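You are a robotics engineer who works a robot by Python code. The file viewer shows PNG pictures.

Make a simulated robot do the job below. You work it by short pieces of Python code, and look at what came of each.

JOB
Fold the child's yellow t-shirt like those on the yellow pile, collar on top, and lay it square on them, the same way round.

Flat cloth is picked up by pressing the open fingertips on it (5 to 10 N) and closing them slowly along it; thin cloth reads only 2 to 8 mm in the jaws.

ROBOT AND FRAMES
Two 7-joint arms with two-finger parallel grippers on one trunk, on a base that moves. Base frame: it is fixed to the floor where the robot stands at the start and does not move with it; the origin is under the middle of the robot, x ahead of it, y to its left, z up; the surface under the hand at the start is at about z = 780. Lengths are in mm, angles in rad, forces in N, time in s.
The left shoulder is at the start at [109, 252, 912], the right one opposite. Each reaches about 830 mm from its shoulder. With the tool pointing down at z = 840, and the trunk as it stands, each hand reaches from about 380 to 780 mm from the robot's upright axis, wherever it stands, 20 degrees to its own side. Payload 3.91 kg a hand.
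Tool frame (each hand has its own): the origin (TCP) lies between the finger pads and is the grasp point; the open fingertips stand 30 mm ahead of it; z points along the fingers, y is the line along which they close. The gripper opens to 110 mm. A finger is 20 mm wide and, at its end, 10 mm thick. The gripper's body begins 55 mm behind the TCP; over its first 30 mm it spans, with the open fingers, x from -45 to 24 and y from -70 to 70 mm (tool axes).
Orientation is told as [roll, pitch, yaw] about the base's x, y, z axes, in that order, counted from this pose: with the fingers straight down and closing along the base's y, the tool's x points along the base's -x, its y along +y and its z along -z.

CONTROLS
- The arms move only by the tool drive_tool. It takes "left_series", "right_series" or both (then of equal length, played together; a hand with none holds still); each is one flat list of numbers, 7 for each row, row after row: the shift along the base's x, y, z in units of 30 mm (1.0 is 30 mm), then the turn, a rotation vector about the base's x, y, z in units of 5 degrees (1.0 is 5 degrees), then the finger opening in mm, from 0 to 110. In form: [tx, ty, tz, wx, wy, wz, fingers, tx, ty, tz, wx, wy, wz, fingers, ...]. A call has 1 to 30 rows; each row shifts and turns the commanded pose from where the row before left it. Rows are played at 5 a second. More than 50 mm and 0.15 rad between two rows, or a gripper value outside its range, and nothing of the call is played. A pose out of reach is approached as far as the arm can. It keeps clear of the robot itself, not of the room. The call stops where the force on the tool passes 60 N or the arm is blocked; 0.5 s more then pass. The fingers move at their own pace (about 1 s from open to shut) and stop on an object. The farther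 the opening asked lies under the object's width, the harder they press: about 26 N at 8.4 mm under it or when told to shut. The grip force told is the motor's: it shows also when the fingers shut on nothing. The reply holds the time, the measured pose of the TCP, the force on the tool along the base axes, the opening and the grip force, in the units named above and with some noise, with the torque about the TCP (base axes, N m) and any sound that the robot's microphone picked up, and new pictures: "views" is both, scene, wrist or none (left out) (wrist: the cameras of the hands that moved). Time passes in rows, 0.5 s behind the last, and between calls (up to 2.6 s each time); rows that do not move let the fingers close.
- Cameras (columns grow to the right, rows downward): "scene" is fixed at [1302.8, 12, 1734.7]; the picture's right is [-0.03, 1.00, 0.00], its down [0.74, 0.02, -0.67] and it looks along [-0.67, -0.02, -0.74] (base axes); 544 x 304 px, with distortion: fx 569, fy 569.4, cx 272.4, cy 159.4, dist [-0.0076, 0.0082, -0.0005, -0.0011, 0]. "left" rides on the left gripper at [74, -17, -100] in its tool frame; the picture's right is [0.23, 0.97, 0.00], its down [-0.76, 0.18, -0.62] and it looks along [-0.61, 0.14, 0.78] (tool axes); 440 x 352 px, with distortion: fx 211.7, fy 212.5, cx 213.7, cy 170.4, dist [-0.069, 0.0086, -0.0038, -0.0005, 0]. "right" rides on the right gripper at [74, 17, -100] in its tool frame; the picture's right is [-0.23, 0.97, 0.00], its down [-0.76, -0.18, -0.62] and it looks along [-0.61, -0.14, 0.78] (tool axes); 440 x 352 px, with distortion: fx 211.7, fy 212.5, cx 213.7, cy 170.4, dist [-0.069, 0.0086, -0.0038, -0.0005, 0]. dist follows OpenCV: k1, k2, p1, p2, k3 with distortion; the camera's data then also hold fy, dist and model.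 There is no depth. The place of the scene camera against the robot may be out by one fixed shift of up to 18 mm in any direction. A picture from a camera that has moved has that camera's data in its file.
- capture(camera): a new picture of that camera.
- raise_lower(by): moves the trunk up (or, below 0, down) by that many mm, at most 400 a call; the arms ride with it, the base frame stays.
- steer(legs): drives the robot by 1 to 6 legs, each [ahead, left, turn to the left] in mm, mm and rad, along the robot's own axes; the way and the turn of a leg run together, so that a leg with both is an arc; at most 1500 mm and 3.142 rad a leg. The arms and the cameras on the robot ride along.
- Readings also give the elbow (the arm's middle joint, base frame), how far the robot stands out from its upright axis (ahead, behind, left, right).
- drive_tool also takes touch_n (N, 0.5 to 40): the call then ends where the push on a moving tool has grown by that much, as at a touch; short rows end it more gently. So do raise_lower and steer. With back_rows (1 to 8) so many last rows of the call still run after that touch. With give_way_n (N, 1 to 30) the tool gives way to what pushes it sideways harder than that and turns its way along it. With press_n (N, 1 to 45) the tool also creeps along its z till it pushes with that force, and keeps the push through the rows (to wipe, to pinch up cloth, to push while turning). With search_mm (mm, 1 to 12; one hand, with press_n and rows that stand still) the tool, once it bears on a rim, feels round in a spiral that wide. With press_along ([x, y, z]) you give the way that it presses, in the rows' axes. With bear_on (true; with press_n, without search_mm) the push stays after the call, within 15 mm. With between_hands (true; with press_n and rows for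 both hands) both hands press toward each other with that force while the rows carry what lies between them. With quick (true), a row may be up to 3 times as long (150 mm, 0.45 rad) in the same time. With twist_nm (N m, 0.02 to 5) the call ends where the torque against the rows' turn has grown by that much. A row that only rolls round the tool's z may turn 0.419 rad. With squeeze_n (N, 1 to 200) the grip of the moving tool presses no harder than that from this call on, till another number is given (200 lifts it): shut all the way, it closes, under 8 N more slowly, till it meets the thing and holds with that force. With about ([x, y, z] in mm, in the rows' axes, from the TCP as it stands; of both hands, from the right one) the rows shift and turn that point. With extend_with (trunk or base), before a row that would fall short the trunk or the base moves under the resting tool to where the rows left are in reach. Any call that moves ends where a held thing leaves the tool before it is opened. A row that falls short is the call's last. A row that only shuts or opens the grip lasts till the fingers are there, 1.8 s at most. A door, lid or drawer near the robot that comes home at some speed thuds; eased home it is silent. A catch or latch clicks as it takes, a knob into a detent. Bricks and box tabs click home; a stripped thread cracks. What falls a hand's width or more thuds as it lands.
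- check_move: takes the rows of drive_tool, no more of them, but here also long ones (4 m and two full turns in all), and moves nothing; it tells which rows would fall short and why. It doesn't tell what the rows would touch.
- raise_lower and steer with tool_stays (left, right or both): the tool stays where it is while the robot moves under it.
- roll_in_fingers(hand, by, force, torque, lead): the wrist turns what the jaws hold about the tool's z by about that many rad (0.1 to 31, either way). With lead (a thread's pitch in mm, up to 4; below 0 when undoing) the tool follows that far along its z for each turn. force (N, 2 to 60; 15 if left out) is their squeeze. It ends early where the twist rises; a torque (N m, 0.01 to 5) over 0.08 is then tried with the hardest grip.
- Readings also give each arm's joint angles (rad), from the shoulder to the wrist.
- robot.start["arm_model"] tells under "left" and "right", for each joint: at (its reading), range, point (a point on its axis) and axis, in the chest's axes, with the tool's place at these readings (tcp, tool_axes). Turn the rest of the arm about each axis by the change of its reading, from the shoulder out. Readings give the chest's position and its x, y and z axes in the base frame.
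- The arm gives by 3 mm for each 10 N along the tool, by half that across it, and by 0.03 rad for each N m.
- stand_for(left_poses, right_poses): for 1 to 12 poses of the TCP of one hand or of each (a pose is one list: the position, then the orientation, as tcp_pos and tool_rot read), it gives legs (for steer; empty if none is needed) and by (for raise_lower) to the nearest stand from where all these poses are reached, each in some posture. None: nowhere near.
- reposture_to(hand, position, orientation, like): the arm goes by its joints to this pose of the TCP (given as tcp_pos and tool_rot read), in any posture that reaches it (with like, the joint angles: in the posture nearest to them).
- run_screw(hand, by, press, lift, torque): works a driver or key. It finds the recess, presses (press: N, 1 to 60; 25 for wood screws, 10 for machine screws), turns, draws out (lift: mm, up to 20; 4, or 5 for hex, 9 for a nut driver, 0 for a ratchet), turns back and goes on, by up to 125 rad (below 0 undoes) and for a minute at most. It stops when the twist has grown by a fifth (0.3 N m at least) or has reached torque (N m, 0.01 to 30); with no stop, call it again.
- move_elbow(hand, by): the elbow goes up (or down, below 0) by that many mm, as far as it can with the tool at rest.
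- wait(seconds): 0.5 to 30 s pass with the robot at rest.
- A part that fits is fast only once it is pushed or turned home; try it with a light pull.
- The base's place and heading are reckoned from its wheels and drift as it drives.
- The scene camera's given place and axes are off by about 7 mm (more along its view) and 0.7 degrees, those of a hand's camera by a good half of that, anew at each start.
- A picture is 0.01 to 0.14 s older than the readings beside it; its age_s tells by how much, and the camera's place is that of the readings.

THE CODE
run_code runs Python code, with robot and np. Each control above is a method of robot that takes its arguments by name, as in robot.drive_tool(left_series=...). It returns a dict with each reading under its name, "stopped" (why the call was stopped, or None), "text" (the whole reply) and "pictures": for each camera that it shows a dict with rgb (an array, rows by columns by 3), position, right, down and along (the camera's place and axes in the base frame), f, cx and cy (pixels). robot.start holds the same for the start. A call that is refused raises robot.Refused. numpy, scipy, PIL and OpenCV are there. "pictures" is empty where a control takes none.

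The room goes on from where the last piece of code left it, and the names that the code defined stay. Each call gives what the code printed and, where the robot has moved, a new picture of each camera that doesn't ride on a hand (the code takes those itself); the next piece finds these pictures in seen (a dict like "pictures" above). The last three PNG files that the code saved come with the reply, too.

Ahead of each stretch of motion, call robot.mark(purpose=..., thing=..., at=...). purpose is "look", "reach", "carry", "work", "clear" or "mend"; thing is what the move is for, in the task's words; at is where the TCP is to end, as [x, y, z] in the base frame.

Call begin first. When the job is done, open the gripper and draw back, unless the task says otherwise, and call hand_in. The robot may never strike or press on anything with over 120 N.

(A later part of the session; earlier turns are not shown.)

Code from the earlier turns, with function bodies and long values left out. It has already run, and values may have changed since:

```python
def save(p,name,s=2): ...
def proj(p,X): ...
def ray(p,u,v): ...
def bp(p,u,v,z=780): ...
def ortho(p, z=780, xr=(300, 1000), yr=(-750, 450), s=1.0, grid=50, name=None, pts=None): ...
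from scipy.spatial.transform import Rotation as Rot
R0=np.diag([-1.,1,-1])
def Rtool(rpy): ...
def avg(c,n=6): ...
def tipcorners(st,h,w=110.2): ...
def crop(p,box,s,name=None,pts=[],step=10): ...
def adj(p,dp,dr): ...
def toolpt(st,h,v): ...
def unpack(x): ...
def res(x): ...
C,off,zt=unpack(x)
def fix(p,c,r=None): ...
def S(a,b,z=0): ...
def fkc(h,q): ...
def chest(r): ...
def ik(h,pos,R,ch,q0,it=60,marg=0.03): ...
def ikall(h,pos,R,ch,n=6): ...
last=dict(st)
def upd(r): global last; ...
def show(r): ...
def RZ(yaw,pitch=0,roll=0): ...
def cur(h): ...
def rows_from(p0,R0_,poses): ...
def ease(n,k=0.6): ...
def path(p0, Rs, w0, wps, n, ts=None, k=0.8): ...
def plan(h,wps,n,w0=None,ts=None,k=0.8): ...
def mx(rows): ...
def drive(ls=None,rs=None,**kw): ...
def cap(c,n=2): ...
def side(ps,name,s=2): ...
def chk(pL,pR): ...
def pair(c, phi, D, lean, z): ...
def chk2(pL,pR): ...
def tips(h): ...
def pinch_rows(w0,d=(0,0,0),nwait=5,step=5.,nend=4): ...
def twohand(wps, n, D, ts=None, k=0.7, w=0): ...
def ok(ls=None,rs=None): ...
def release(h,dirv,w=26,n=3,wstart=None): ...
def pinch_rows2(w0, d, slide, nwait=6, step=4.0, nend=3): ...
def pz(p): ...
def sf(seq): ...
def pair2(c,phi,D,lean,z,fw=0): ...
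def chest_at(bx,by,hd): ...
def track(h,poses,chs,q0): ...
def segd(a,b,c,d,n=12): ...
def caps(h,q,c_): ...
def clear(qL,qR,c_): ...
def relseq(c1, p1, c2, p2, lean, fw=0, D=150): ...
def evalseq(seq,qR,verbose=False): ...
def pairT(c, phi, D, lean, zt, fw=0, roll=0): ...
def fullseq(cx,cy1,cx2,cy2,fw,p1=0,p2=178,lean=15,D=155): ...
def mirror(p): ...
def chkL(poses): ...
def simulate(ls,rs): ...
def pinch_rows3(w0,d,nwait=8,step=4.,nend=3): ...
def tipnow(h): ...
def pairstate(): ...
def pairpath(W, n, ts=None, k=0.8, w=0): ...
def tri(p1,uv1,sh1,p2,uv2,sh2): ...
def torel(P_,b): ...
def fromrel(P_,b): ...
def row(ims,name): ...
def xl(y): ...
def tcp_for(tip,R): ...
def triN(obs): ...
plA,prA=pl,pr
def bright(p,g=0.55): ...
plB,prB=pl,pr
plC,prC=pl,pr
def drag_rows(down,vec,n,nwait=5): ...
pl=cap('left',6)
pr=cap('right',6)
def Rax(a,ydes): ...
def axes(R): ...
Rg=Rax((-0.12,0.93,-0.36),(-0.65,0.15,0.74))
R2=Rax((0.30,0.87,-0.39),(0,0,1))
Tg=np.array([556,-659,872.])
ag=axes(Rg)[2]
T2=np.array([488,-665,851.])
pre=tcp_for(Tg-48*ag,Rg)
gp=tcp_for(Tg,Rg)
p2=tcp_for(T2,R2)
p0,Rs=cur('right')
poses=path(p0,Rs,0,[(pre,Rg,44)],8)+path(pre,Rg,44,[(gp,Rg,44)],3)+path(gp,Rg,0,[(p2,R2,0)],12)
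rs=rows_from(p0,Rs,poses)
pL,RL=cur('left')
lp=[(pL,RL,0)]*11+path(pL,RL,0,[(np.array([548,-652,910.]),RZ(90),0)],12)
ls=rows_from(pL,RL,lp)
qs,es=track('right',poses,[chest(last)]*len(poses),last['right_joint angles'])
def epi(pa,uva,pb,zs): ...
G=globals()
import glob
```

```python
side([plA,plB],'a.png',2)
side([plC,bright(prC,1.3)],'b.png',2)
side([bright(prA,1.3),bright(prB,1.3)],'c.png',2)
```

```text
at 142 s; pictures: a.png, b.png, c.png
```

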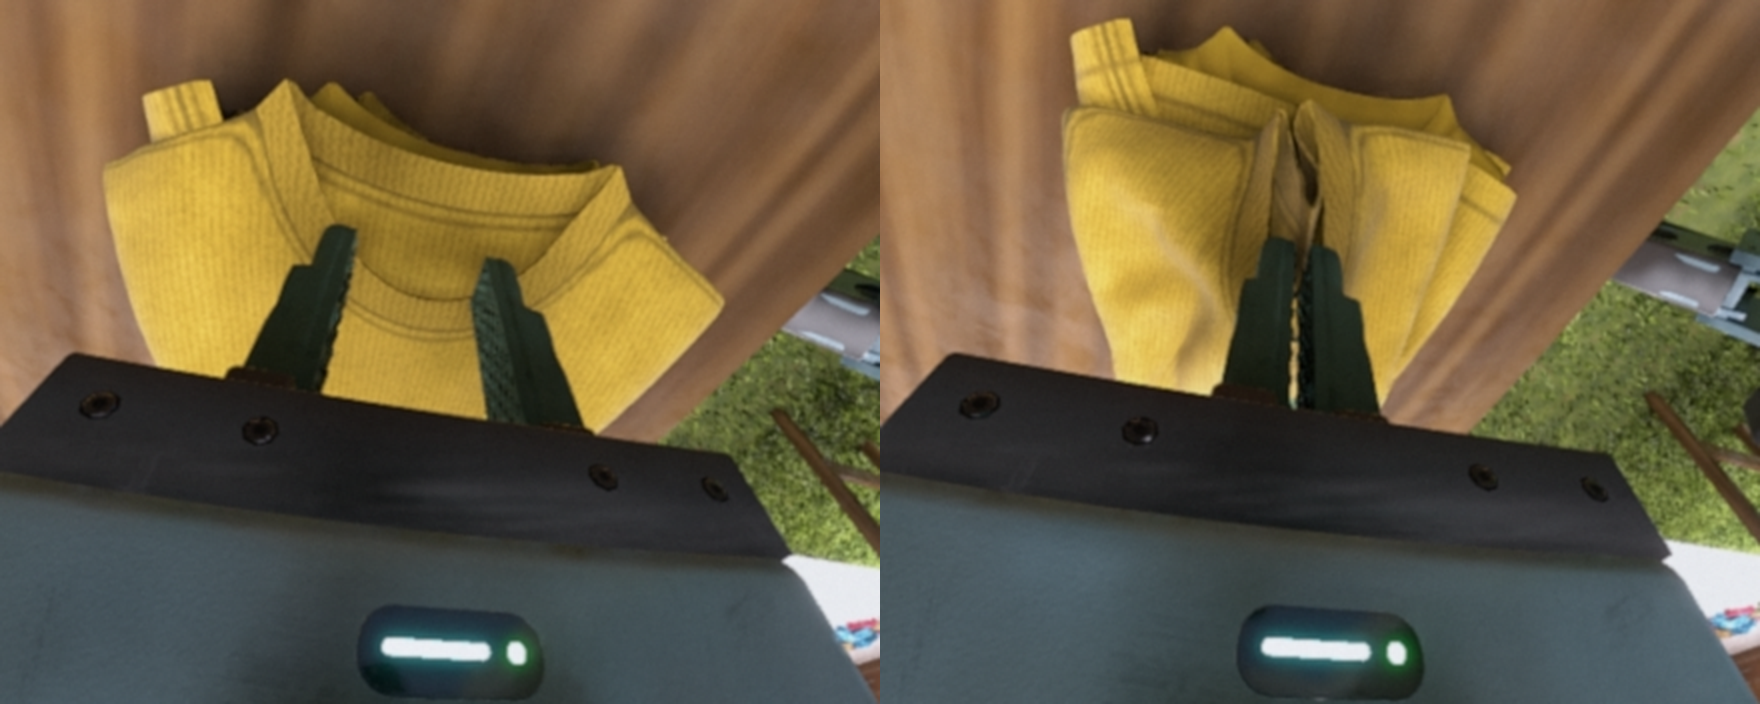

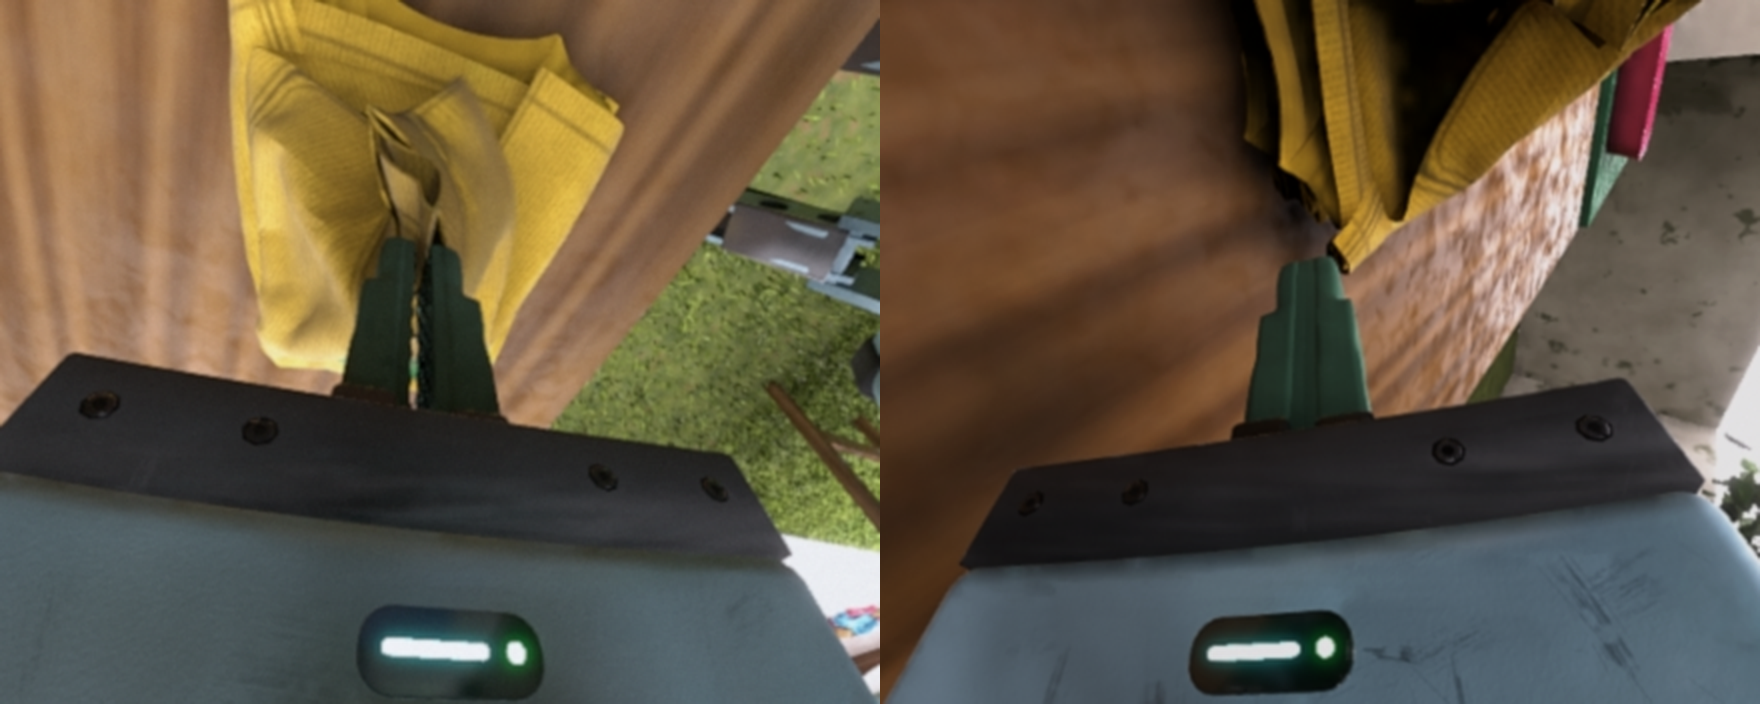

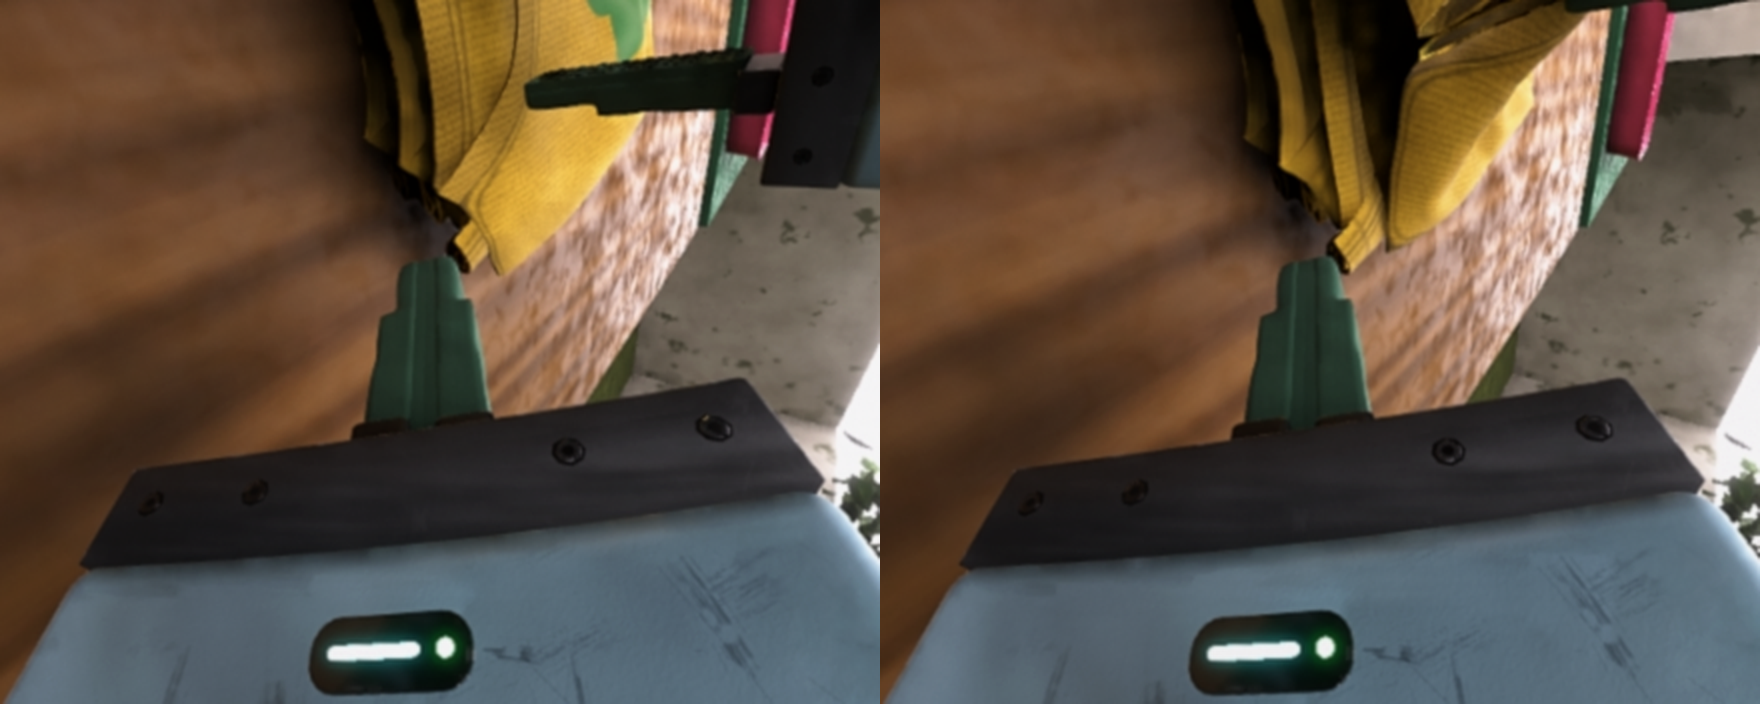

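```python
def Rpt(yaw,tilt,roll):
    # points along +y, turned by yaw toward +x, tilted down by tilt; roll>0 tips the upper finger toward -x
    a=np.array([np.sin(np.radians(yaw))*np.cos(np.radians(tilt)),np.cos(np.radians(yaw))*np.cos(np.radians(tilt)),-np.sin(np.radians(tilt))])
    R=Rax(a,(0,0,1)); X,Y,Z=axes(R)
    return Rax(a,Y*np.cos(np.radians(roll))+X*np.sin(np.radians(roll)))
p0,Rs=cur('right')
def test(g,e,T2=T2):
    Rg=Rpt(*g); R2=Rpt(*e); ag=axes(Rg)[2]
    pre=tcp_for(Tg-45*ag,Rg); gp=tcp_for(Tg,Rg); p2=tcp_for(T2,R2)
    poses=path(p0,Rs,0,[(pre,Rg,44)],9)+path(pre,Rg,44,[(gp,Rg,44)],3)+path(gp,Rg,0,[(p2,R2,0)],12)
    t=robot.check_move(right_series=rows_from(p0,Rs,poses))['text']
    return t[:150]
for g in [(-5,22,30),(0,25,30),(-5,22,35)]:
    for e in [(0,22,0),(8,22,0),(0,30,0),(-8,22,0),(0,22,15),(8,15,0)]:
        print(g,e,test(g,e))
```

```text
(-5, 22, 30) (0, 22, 0) every row is in reach
(-5, 22, 30) (8, 22, 0) every row is in reach
(-5, 22, 30) (0, 30, 0) every row is in reach
(-5, 22, 30) (-8, 22, 0) every row is in reach
(-5, 22, 30) (0, 22, 15) every row is in reach
(-5, 22, 30) (8, 15, 0) every row is in reach
(0, 25, 30) (0, 22, 0) every row is in reach
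(0, 25, 30) (8, 22, 0) every row is in reach
(0, 25, 30) (0, 30, 0) every row is in reach
(0, 25, 30) (-8, 22, 0) every row is in reach
(0, 25, 30) (0, 22, 15) every row is in reach
(0, 25, 30) (8, 15, 0) every row is in reach
(-5, 22, 35) (0, 22, 0) every row is in reach
(-5, 22, 35) (8, 22, 0) every row is in reach
(-5, 22, 35) (0, 30, 0) every row is in reach
(-5, 22, 35) (-8, 22, 0) every row is in reach
(-5, 22, 35) (0, 22, 15) every row is in reach
(-5, 22, 35) (8, 15, 0) every row is in reach
at 142 s; pictures: scene
```

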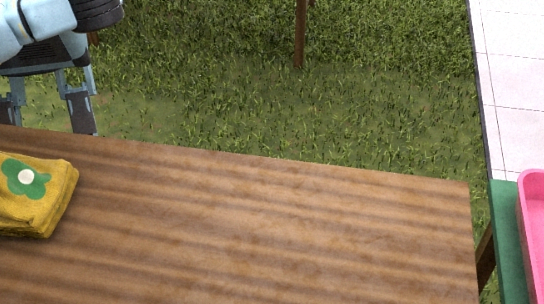

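```python
Rg=Rpt(-5,22,32); R2=Rpt(8,22,0); ag=axes(Rg)[2]
pre=tcp_for(Tg-48*ag,Rg)
rs=plan('right',[(pre,Rg,44)],9,w0=10)
pL,RL=cur('left'); ls=[0.]*len(rs)
good=ok(None,rs); simulate(ls,rs)
poses=path(p0,Rs,0,[(pre,Rg,44)],9)
qs,es=track('right',poses,[chest(last)]*len(poses),last['right_joint angles'])
c_=chest(last)
print({k:(v[0].round().tolist(),v[1].round().tolist()) for k,v in caps('right',qs[-1],c_).items()}, last['right_elbow'])
pl0,pr0=pl,pr
if good:
    robot.mark(purpose='mend',thing="yellow t-shirt's near shoulder corner",at=[float(v) for v in tcp_for(Tg,Rg)])
    drive(None,rs)
    pl=cap('left',4); pr=cap('right',4); side([pl,bright(pr,1.3)],'a.png',2)
```

```text
[(np.float64(12.2), np.float64(0.108))] every row is in reach
ik err 0.0 0.001 clear [108, 104, 99, 94, 89, 86, 83, 82, 81] ('cam', 'body')
{'fore': ([408.0, -1159.0, 921.0], [517.0, -996.0, 954.0]), 'fore2': ([517.0, -996.0, 954.0], [578.0, -906.0, 973.0]), 'wrist': ([578.0, -906.0, 973.0], [571.0, -833.0, 943.0]), 'body': ([600.0, -810.0, 898.0], [550.0, -786.0, 969.0]), 'cam': ([500.0, -839.0, 916.0], [492.0, -856.0, 916.0]), 'stalk': ([538.0, -850.0, 947.0], [500.0, -848.0, 920.0])} [440.0, -1205.9, 1083.9]
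t 144.9 stopped None
left [570.9, -628.4, 979.9] [-0.3  0.  89.8] F [0.5, 0.2, -0.2] w 3.7 25.6 q [2.396, 0.12, -1.728, 1.709, -1.276, 1.415, -0.272]
right [561.8, -730.6, 900.5] [ 64.3 -29.4  18.1] F [-0.3, -0.4, -0.1] w 45.2 0.1 q [0.922, 1.101, -0.719, 2.244, -1.269, 0.674, -3.007]
at 145 s; pictures: scene, a.png
```

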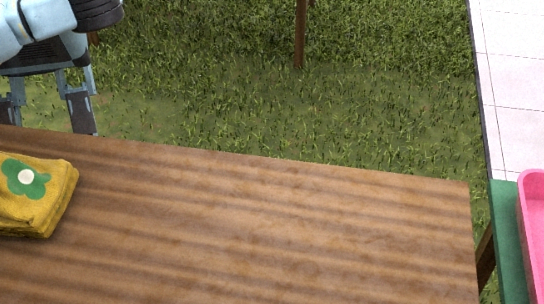

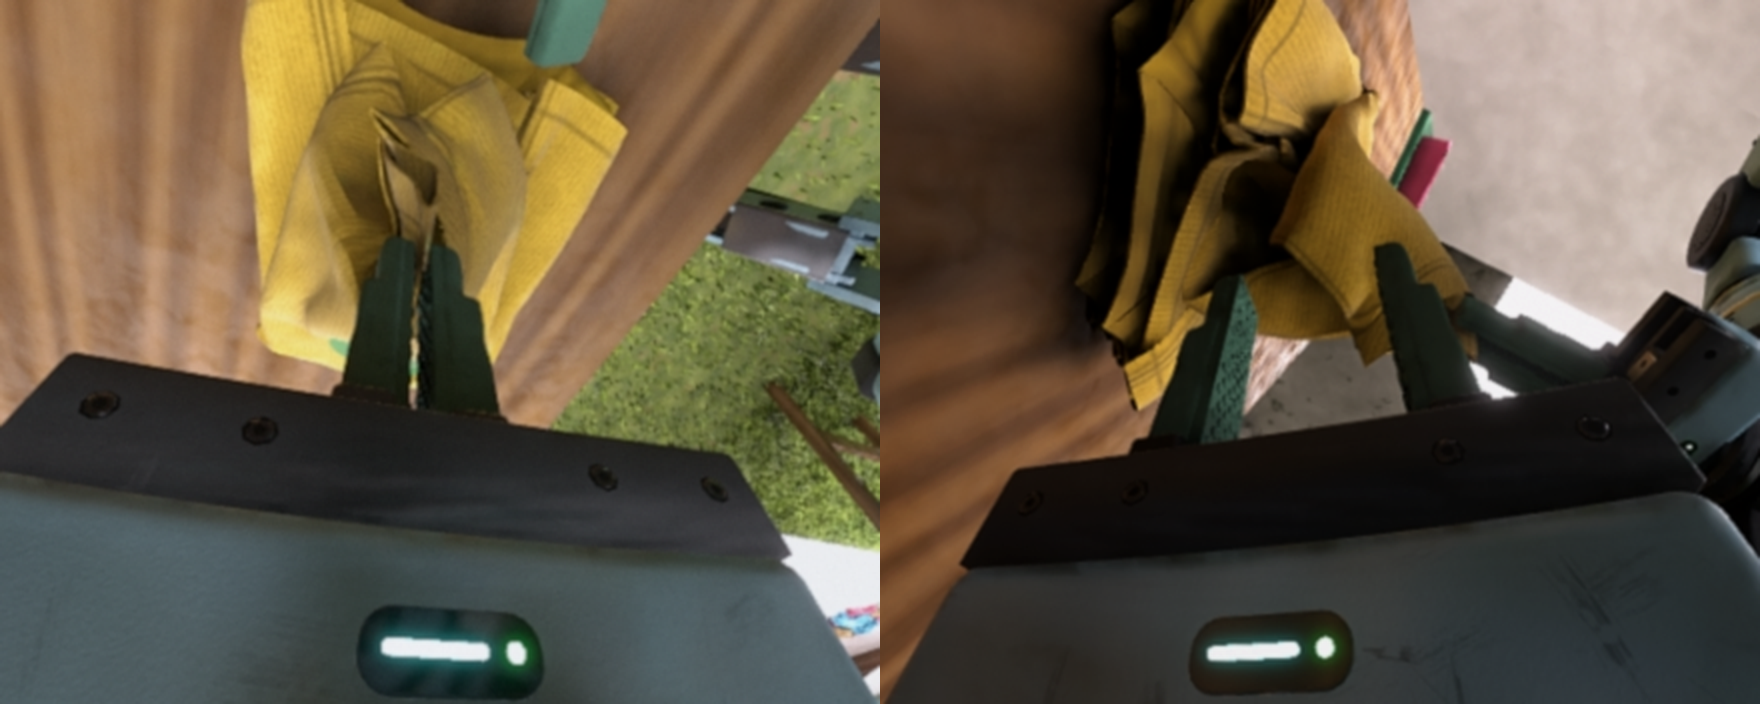

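```python
crop(bright(pr,1.6),(130,20,310,190),6,'b.png',pts=tips('right'))
crop(bright(pl,1.2),(180,0,320,110),7,'c.png',pts=tips('right'))
print(last['right_elbow'])
```

```text
[428.0, -1176.1, 963.2]
at 145 s; pictures: b.png, c.png
```

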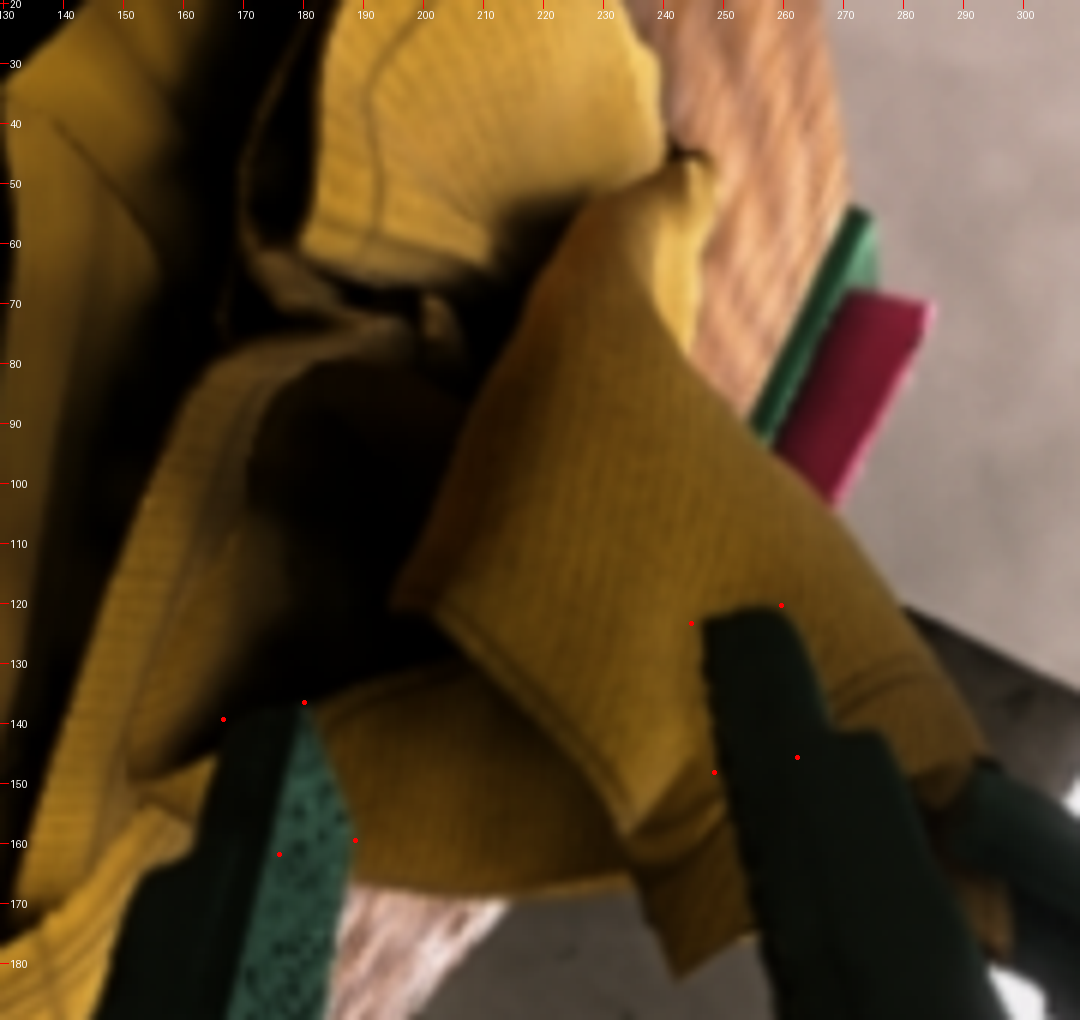

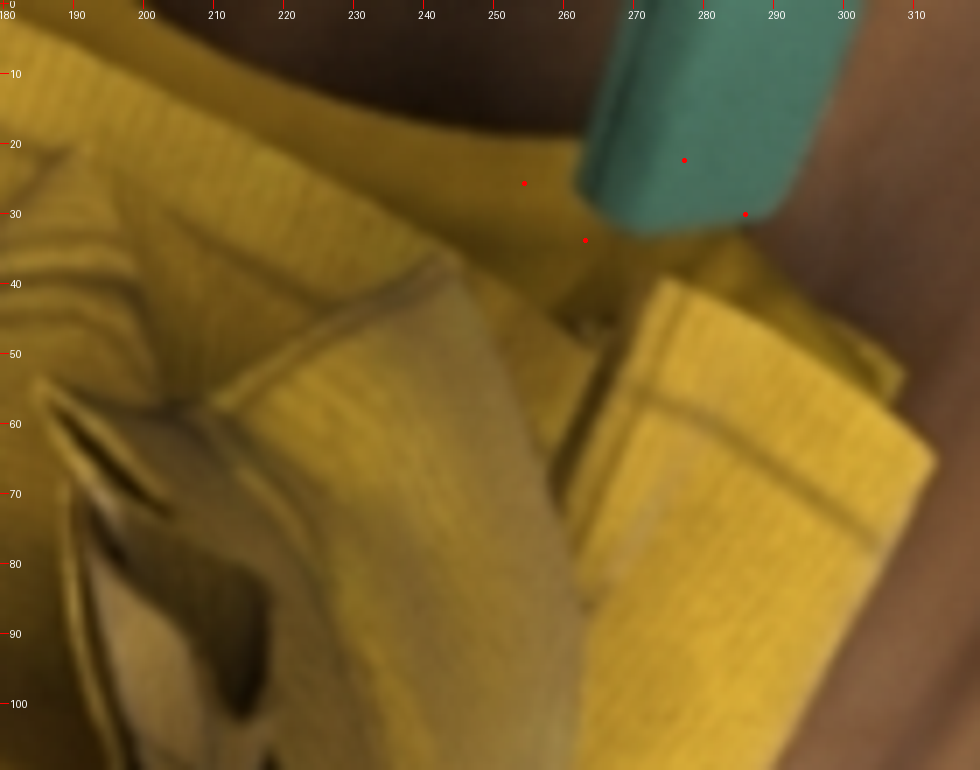

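```python
def shifted(p,d):
    q=dict(p); q['position']=np.array(p['position'])+np.array(d,float); return q
pls=shifted(pl,(5,0,0))
pc,Rc=cur('right'); Ax=axes(Rc)
for nm,a,b,c in [('corner',(244,37),(274,57),(201,120)),('corner low',(243,35),(270,62),(194,120)),('neck-shoulder',(208,58),(322,78),(233,158)),('collar tip',(184,54),(340,97),(243,182)),('far corner',(190,20),(245,105),(150,148))]:
    X,res=triN([(pls,a),(pr0,b),(pr,c)]); print(nm,X,res,'tool',(Ax@(X-pc)).round(1))
for a,c in [((257,65),(207,92)),((262,90),(217,70))]:
    X,res=triN([(pls,a),(pr,c)]); print(X,res,(Ax@(X-pc)).round(1))
print(Ax.round(2))
```

```text
corner [ 558.7 -682.4  867.1] [0.1, 1.4, 1.4] tool [  5.9 -11.2  57.3]
corner low [ 560.9 -683.7  863. ] [1.4, 2.7, 1.4] tool [  6.5 -16.   57.5]
neck-shoulder [ 584.2 -664.8  902.6] [2.0, 0.2, 1.8] tool [-37.4   7.3  58.2]
collar tip [ 600.3 -666.9  920.4] [2.5, 1.2, 2.1] tool [-58.9  11.8  48.3]
far corner [ 608.1 -680.8  828.3] [1.8, 0.5, 1.7] tool [-16.4 -68.7  69.6]
[ 539.2 -662.6  858.6] [1.1, 1.1] [20.9 -1.6 80.3]
[ 523.9 -639.3  852.9] [0.4, 0.4] [ 30.    8.8 105.2]
[[-0.83 -0.27 -0.49]
 [-0.56  0.27  0.78]
 [-0.08  0.92 -0.38]]
at 145 s; pictures: none, as the robot has not moved
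```

```python
gp=pc+52*Ax[2]-1.5*Ax[1]+1*Ax[0]
rs=plan('right',[(gp,Rg,44)],5,w0=44)+[0,0,0,0,0,0,0.]+[0,0,0,0,0,0,0.]
if ok(None,rs):
    drive(None,rs)
    pl=cap('left',4); pr=cap('right',4); side([pl,bright(pr,1.3)],'a.png',2)
```

```text
[(np.float64(14.9), np.float64(0.001))] every row is in reach
t 147.6 stopped None
left [570.8, -628.4, 979.8] [-0.3  0.  89.8] F [0.3, 0.0, -0.4] w 3.7 26.6 q [2.396, 0.12, -1.728, 1.71, -1.276, 1.415, -0.272]
right [557.7, -683.3, 879.0] [ 64.8 -29.7  18. ] F [-0.2, -0.1, -0.1] w 3.7 24.2 q [0.977, 0.944, -0.829, 2.201, -1.478, 0.658, -2.878]
at 148 s; pictures: scene, a.png
```

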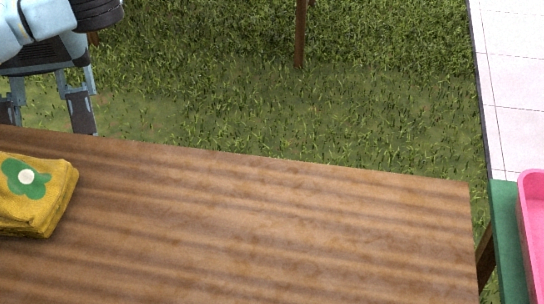

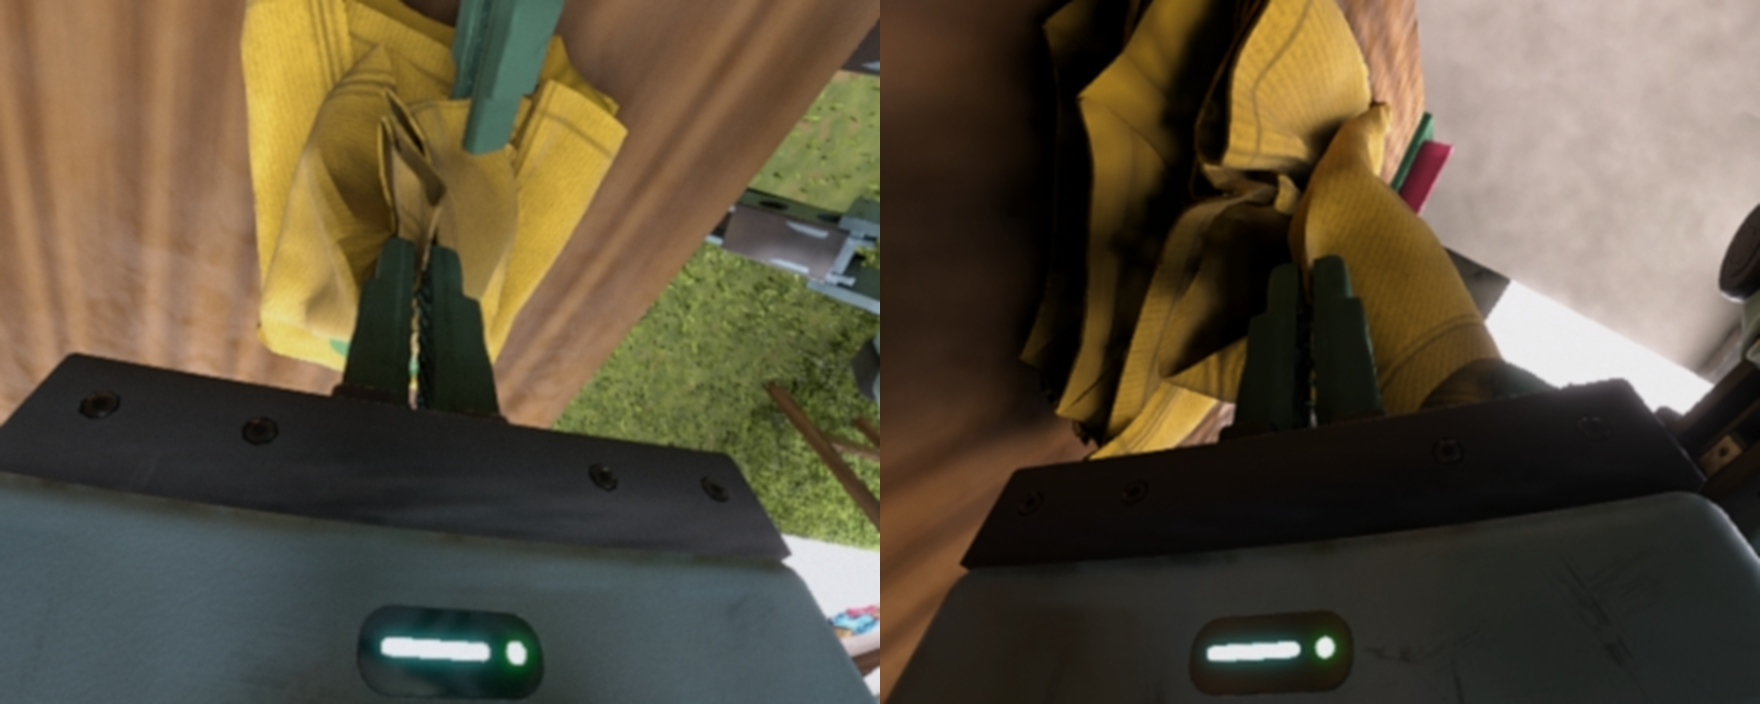

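```python
R2=Rpt(8,22,8)
wr=[(tcp_for((524,-659,872),Rpt(2,22,20)),Rpt(2,22,20),0),(tcp_for((489,-661,866),R2),R2,0)]
wl=[(np.array([558,-637,966.]),RZ(90),0),(np.array([545,-646,948.]),RZ(90),0)]
rs=plan('right',wr,12,w0=0,ts=[.5,1]); ls=plan('left',wl,12,w0=0,ts=[.5,1])
def gap(ls,rs,off=5):
    pl_,Rl_=cur('left'); pr_,Rr_=cur('right'); out=[]
    for a,b in zip(np.reshape(ls,(-1,7)),np.reshape(rs,(-1,7))):
        pl_=pl_+a[:3]*30; Rl_=Rot.from_rotvec(np.radians(a[3:6]*5))*Rl_; pr_=pr_+b[:3]*30; Rr_=Rot.from_rotvec(np.radians(b[3:6]*5))*Rr_
        N=pl_+30*axes(Rl_)[2]+[off,0,0]; P_=pr_+30*axes(Rr_)[2]-10*axes(Rr_)[0]; out.append(round(float(np.linalg.norm(N-P_))))
    return out
print(gap(ls,rs)); simulate(ls,rs)
if ok(ls,rs):
    robot.mark(purpose='mend',thing="yellow t-shirt's near shoulder, spread to the pile's edge",at=[float(v) for v in wr[-1][0]])
    drive(ls,rs)
    pl=cap('left',4); pr=cap('right',4); side([pl,bright(pr,1.3)],'a.png',2)
```

```text
[81, 79, 77, 74, 72, 71, 70, 70, 71, 72, 73, 74]
ik err 0.0 0.055 clear [81, 79, 77, 73, 69, 65, 61, 58, 56, 56, 56, 56] ('body', 'body')
[(np.float64(5.4), np.float64(0.002)), (np.float64(8.8), np.float64(0.066))] right hand would fall short: row 12 (row 12: joint 4 at its end (1 is at the shoulder); short by 4.0 mm and 0.017 rad; the last pose is in reach with the trunk moved by 50.0 mm; with extend_with the robot looks for a place from which the rows are in reach)
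at 148 s; pictures: scene
```

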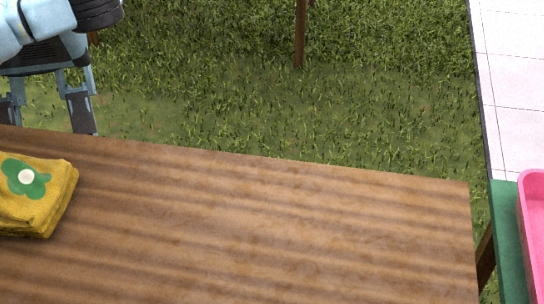

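```python
R2=Rpt(0,21,8); Rm=Rpt(-2,21.5,20)
wr=[(tcp_for((524,-659,872),Rm),Rm,0),(tcp_for((489,-661,866),R2),R2,0)]
pc,Rc=cur('right')
R3=Rpt(0,21,0)
full=path(pc,Rc,0,wr,12,[.5,1])+path(wr[-1][0],R2,0,[(tcp_for((484,-664,850),R3),R3,0)],4)+path(tcp_for((484,-664,850),R3),R3,0,[(tcp_for((484,-705,862),R3),R3,20)],4)
print(robot.check_move(right_series=rows_from(pc,Rc,full))['text'])
wl=[(np.array([560,-636,968.]),RZ(90),0),(np.array([546,-645,950.]),RZ(90),0)]
rs=plan('right',wr,12,w0=0,ts=[.5,1]); ls=plan('left',wl,12,w0=0,ts=[.5,1])
print(gap(ls,rs)); simulate(ls,rs)
if ok(ls,rs):
    robot.mark(purpose='mend',thing="yellow t-shirt's near shoulder, spread to the pile's edge",at=[float(v) for v in wr[-1][0]])
    drive(ls,rs)
    pl=cap('left',4); pr=cap('right',4); side([pl,bright(pr,1.3)],'a.png',2)
```

```text
every row is in reach
[81, 80, 78, 76, 75, 74, 73, 73, 74, 75, 75, 76]
ik err 0.0 0.001 clear [81, 80, 77, 75, 72, 68, 65, 62, 59, 57, 56, 56] ('body', 'body')
[(np.float64(5.3), np.float64(0.002)), (np.float64(8.4), np.float64(0.056))] every row is in reach
t 150.5 stopped None
left [546.0, -644.4, 950.1] [ 0.2  0.  90.3] F [0.3, 0.3, -0.1] w 3.7 26.3 q [2.361, 0.087, -1.754, 1.782, -1.319, 1.363, -0.164]
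right [489.4, -689.0, 877.0] [68.9 -7.2  3.2] F [-0.1, 0.0, -0.3] w 3.4 24.0 q [0.785, 1.014, -0.827, 2.442, -1.894, 0.527, -2.117]
at 151 s; pictures: scene, a.png
```

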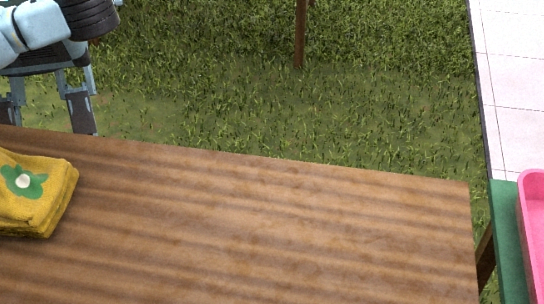

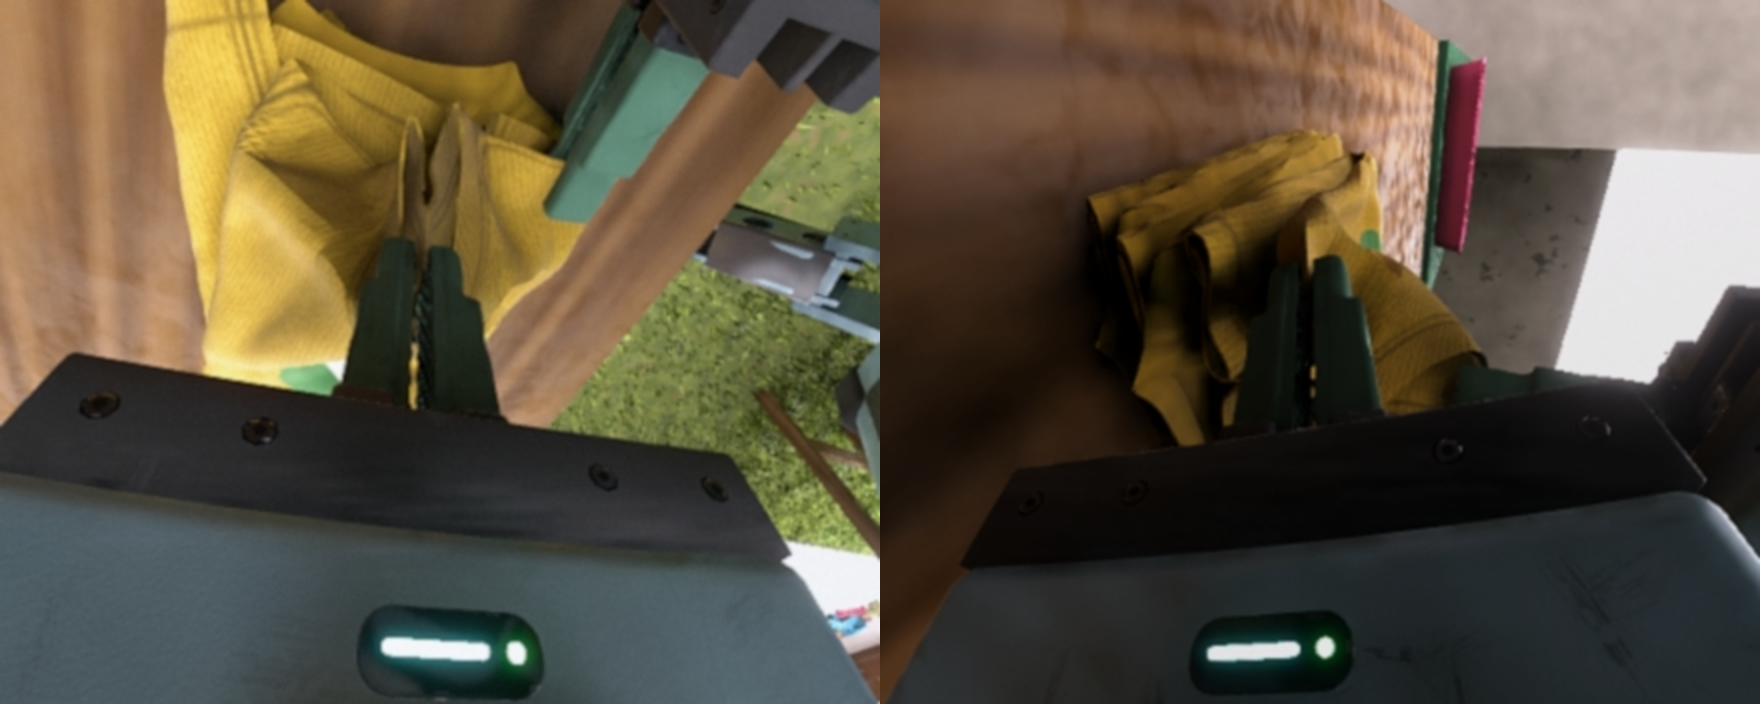

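```python
plD,prD=pl,pr
pl=cap('left',8)
crop(pl,(70,0,310,200),6,'a.png')
for uv,zs in [((146,30),(828,835)),((186,82),(840,850,860,870)),((206,59),(880,890,900)),((120,74),(845,855,865)),((228,52),(880,890,900)),((241,70),(875,885)),((200,82),(860,870,880))]:
    print(uv,[bp(pl,*uv,z).round().tolist() for z in zs])
```

```text
(146, 30) [[614.0, -684.0, 828.0], [612.0, -685.0, 835.0]]
(186, 82) [[571.0, -651.0, 840.0], [570.0, -654.0, 850.0], [570.0, -657.0, 860.0], [569.0, -660.0, 870.0]]
(206, 59) [[557.0, -682.0, 880.0], [557.0, -684.0, 890.0], [558.0, -686.0, 900.0]]
(120, 74) [[631.0, -646.0, 845.0], [628.0, -649.0, 855.0], [624.0, -653.0, 865.0]]
(228, 52) [[543.0, -691.0, 880.0], [544.0, -692.0, 890.0], [545.0, -693.0, 900.0]]
(241, 70) [[529.0, -680.0, 875.0], [531.0, -682.0, 885.0]]
(200, 82) [[558.0, -660.0, 860.0], [558.0, -662.0, 870.0], [558.0, -665.0, 880.0]]
at 151 s; pictures: a.png
```

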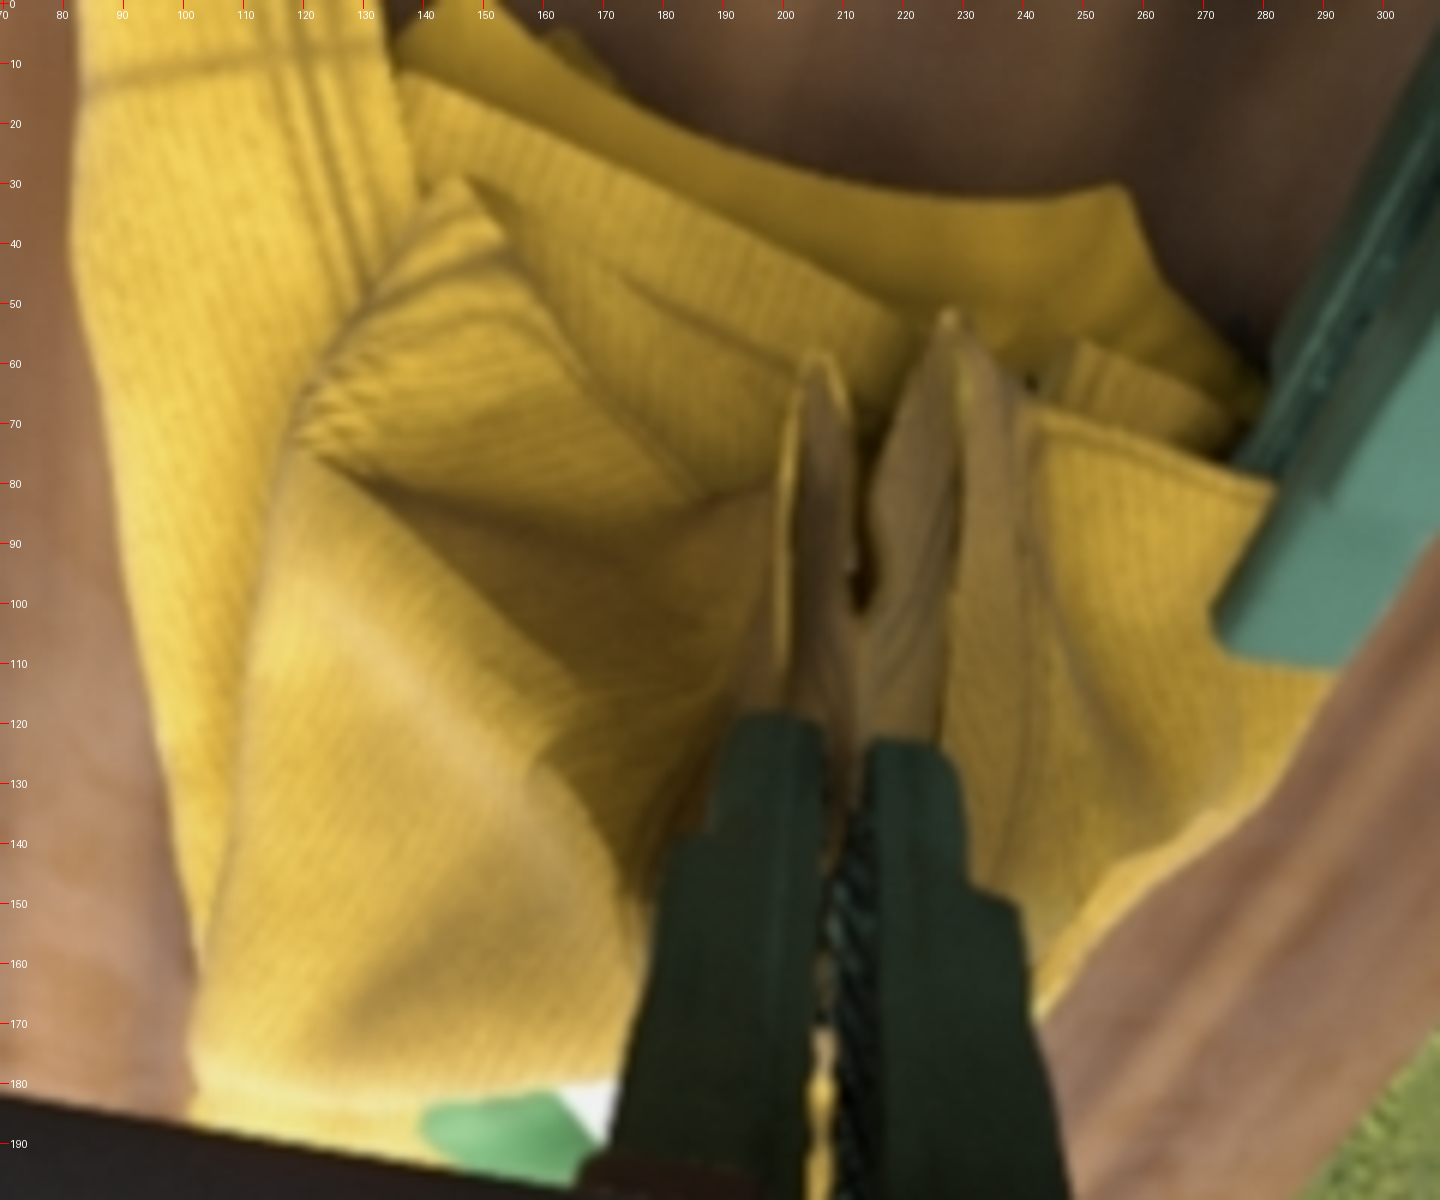

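```python
R3=Rpt(0,21,0); pc,Rc=cur('right'); pL,RL=cur('left')
a3=axes(R3)[2]
q1=tcp_for((479,-664,851),R3); q2=q1+np.array([0,3,8.])
Rf=Rpt(10,22,0)
q3=q2+np.array([0,-44,6.]); q4=tcp_for((520,-722,868),Rpt(4,21,0)); q5=tcp_for((560,-714,866),Rf)
posesR=path(pc,Rc,0,[(q1,R3,0)],6)+[(q1+(q2-q1)*.5,R3,14),(q2,R3,20),(q2,R3,20)]+path(q2,R3,20,[(q3,R3,20),(q4,Rpt(4,21,0),28),(q5,Rf,36)],12,[.4,.72,1])
n1=np.array([520,-648,939.])
posesL=path(pL,RL,0,[(n1,RZ(90),0)],6)+[(n1,RZ(90),0)]*15
rs=rows_from(pc,Rc,posesR); ls=rows_from(pL,RL,posesL)
print(gap(ls,rs)); simulate(ls,rs)
if ok(ls,rs):
    robot.mark(purpose='mend',thing="yellow t-shirt's near shoulder set down, then on to the far shoulder",at=[float(v) for v in q5])
    drive(ls,rs)
    pl=cap('left',4); pr=cap('right',4); side([pl,bright(pr,1.3)],'a.png',2)
```

```text
[75, 74, 72, 71, 70, 70, 66, 63, 63, 64, 65, 69, 74, 80, 83, 84, 86, 87, 89, 91, 92]
ik err 0.0 0.02 clear [56, 56, 57, 58, 58, 58, 55, 51, 51, 52, 53, 56, 59, 63, 64, 62, 61, 60, 58, 57, 56] ('body', 'body')
[(np.float64(6.6), np.float64(0.002)), (np.float64(19.2), np.float64(0.033))] every row is in reach
t 155.3 stopped None
left [519.5, -647.9, 939.4] [ 0.2  0.1 89.9] F [0.4, 0.5, -0.4] w 3.7 26.4 q [2.358, 0.091, -1.761, 1.876, -1.346, 1.335, -0.082]
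right [554.9, -741.2, 877.0] [ 68.1  -0.1 -10. ] F [-0.2, -0.2, -0.4] w 35.4 0.0 q [0.775, 1.192, -0.756, 2.37, -1.761, 0.374, -2.002]
at 155 s; pictures: scene, a.png
```

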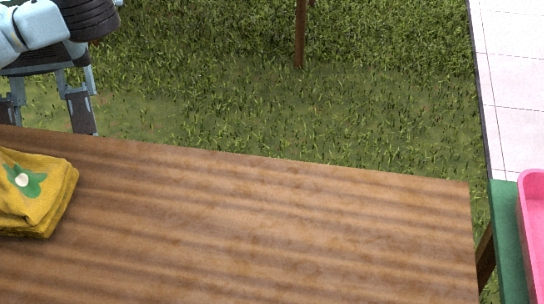

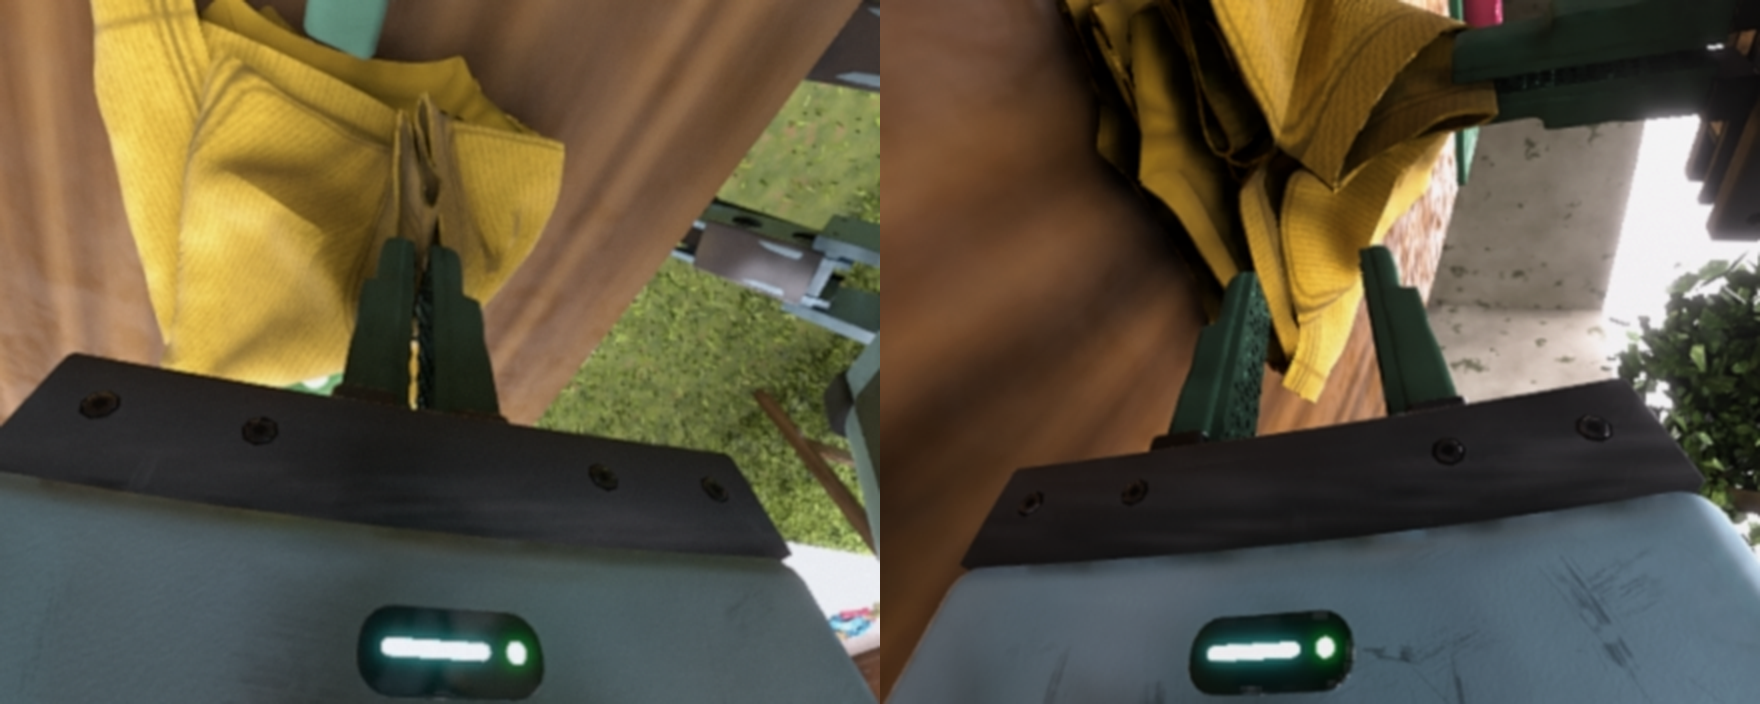

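```python
pl=cap('left',8); pr=cap('right',8); plE,prE=pl,pr
crop(pl,(40,0,300,200),6,'a.png')
crop(bright(pr,1.4),(140,0,320,210),6,'b.png')
crop(cap('scene',4),(0,120,110,250),8,'c.png')
```

```text
at 155 s; pictures: a.png, b.png, c.png
```

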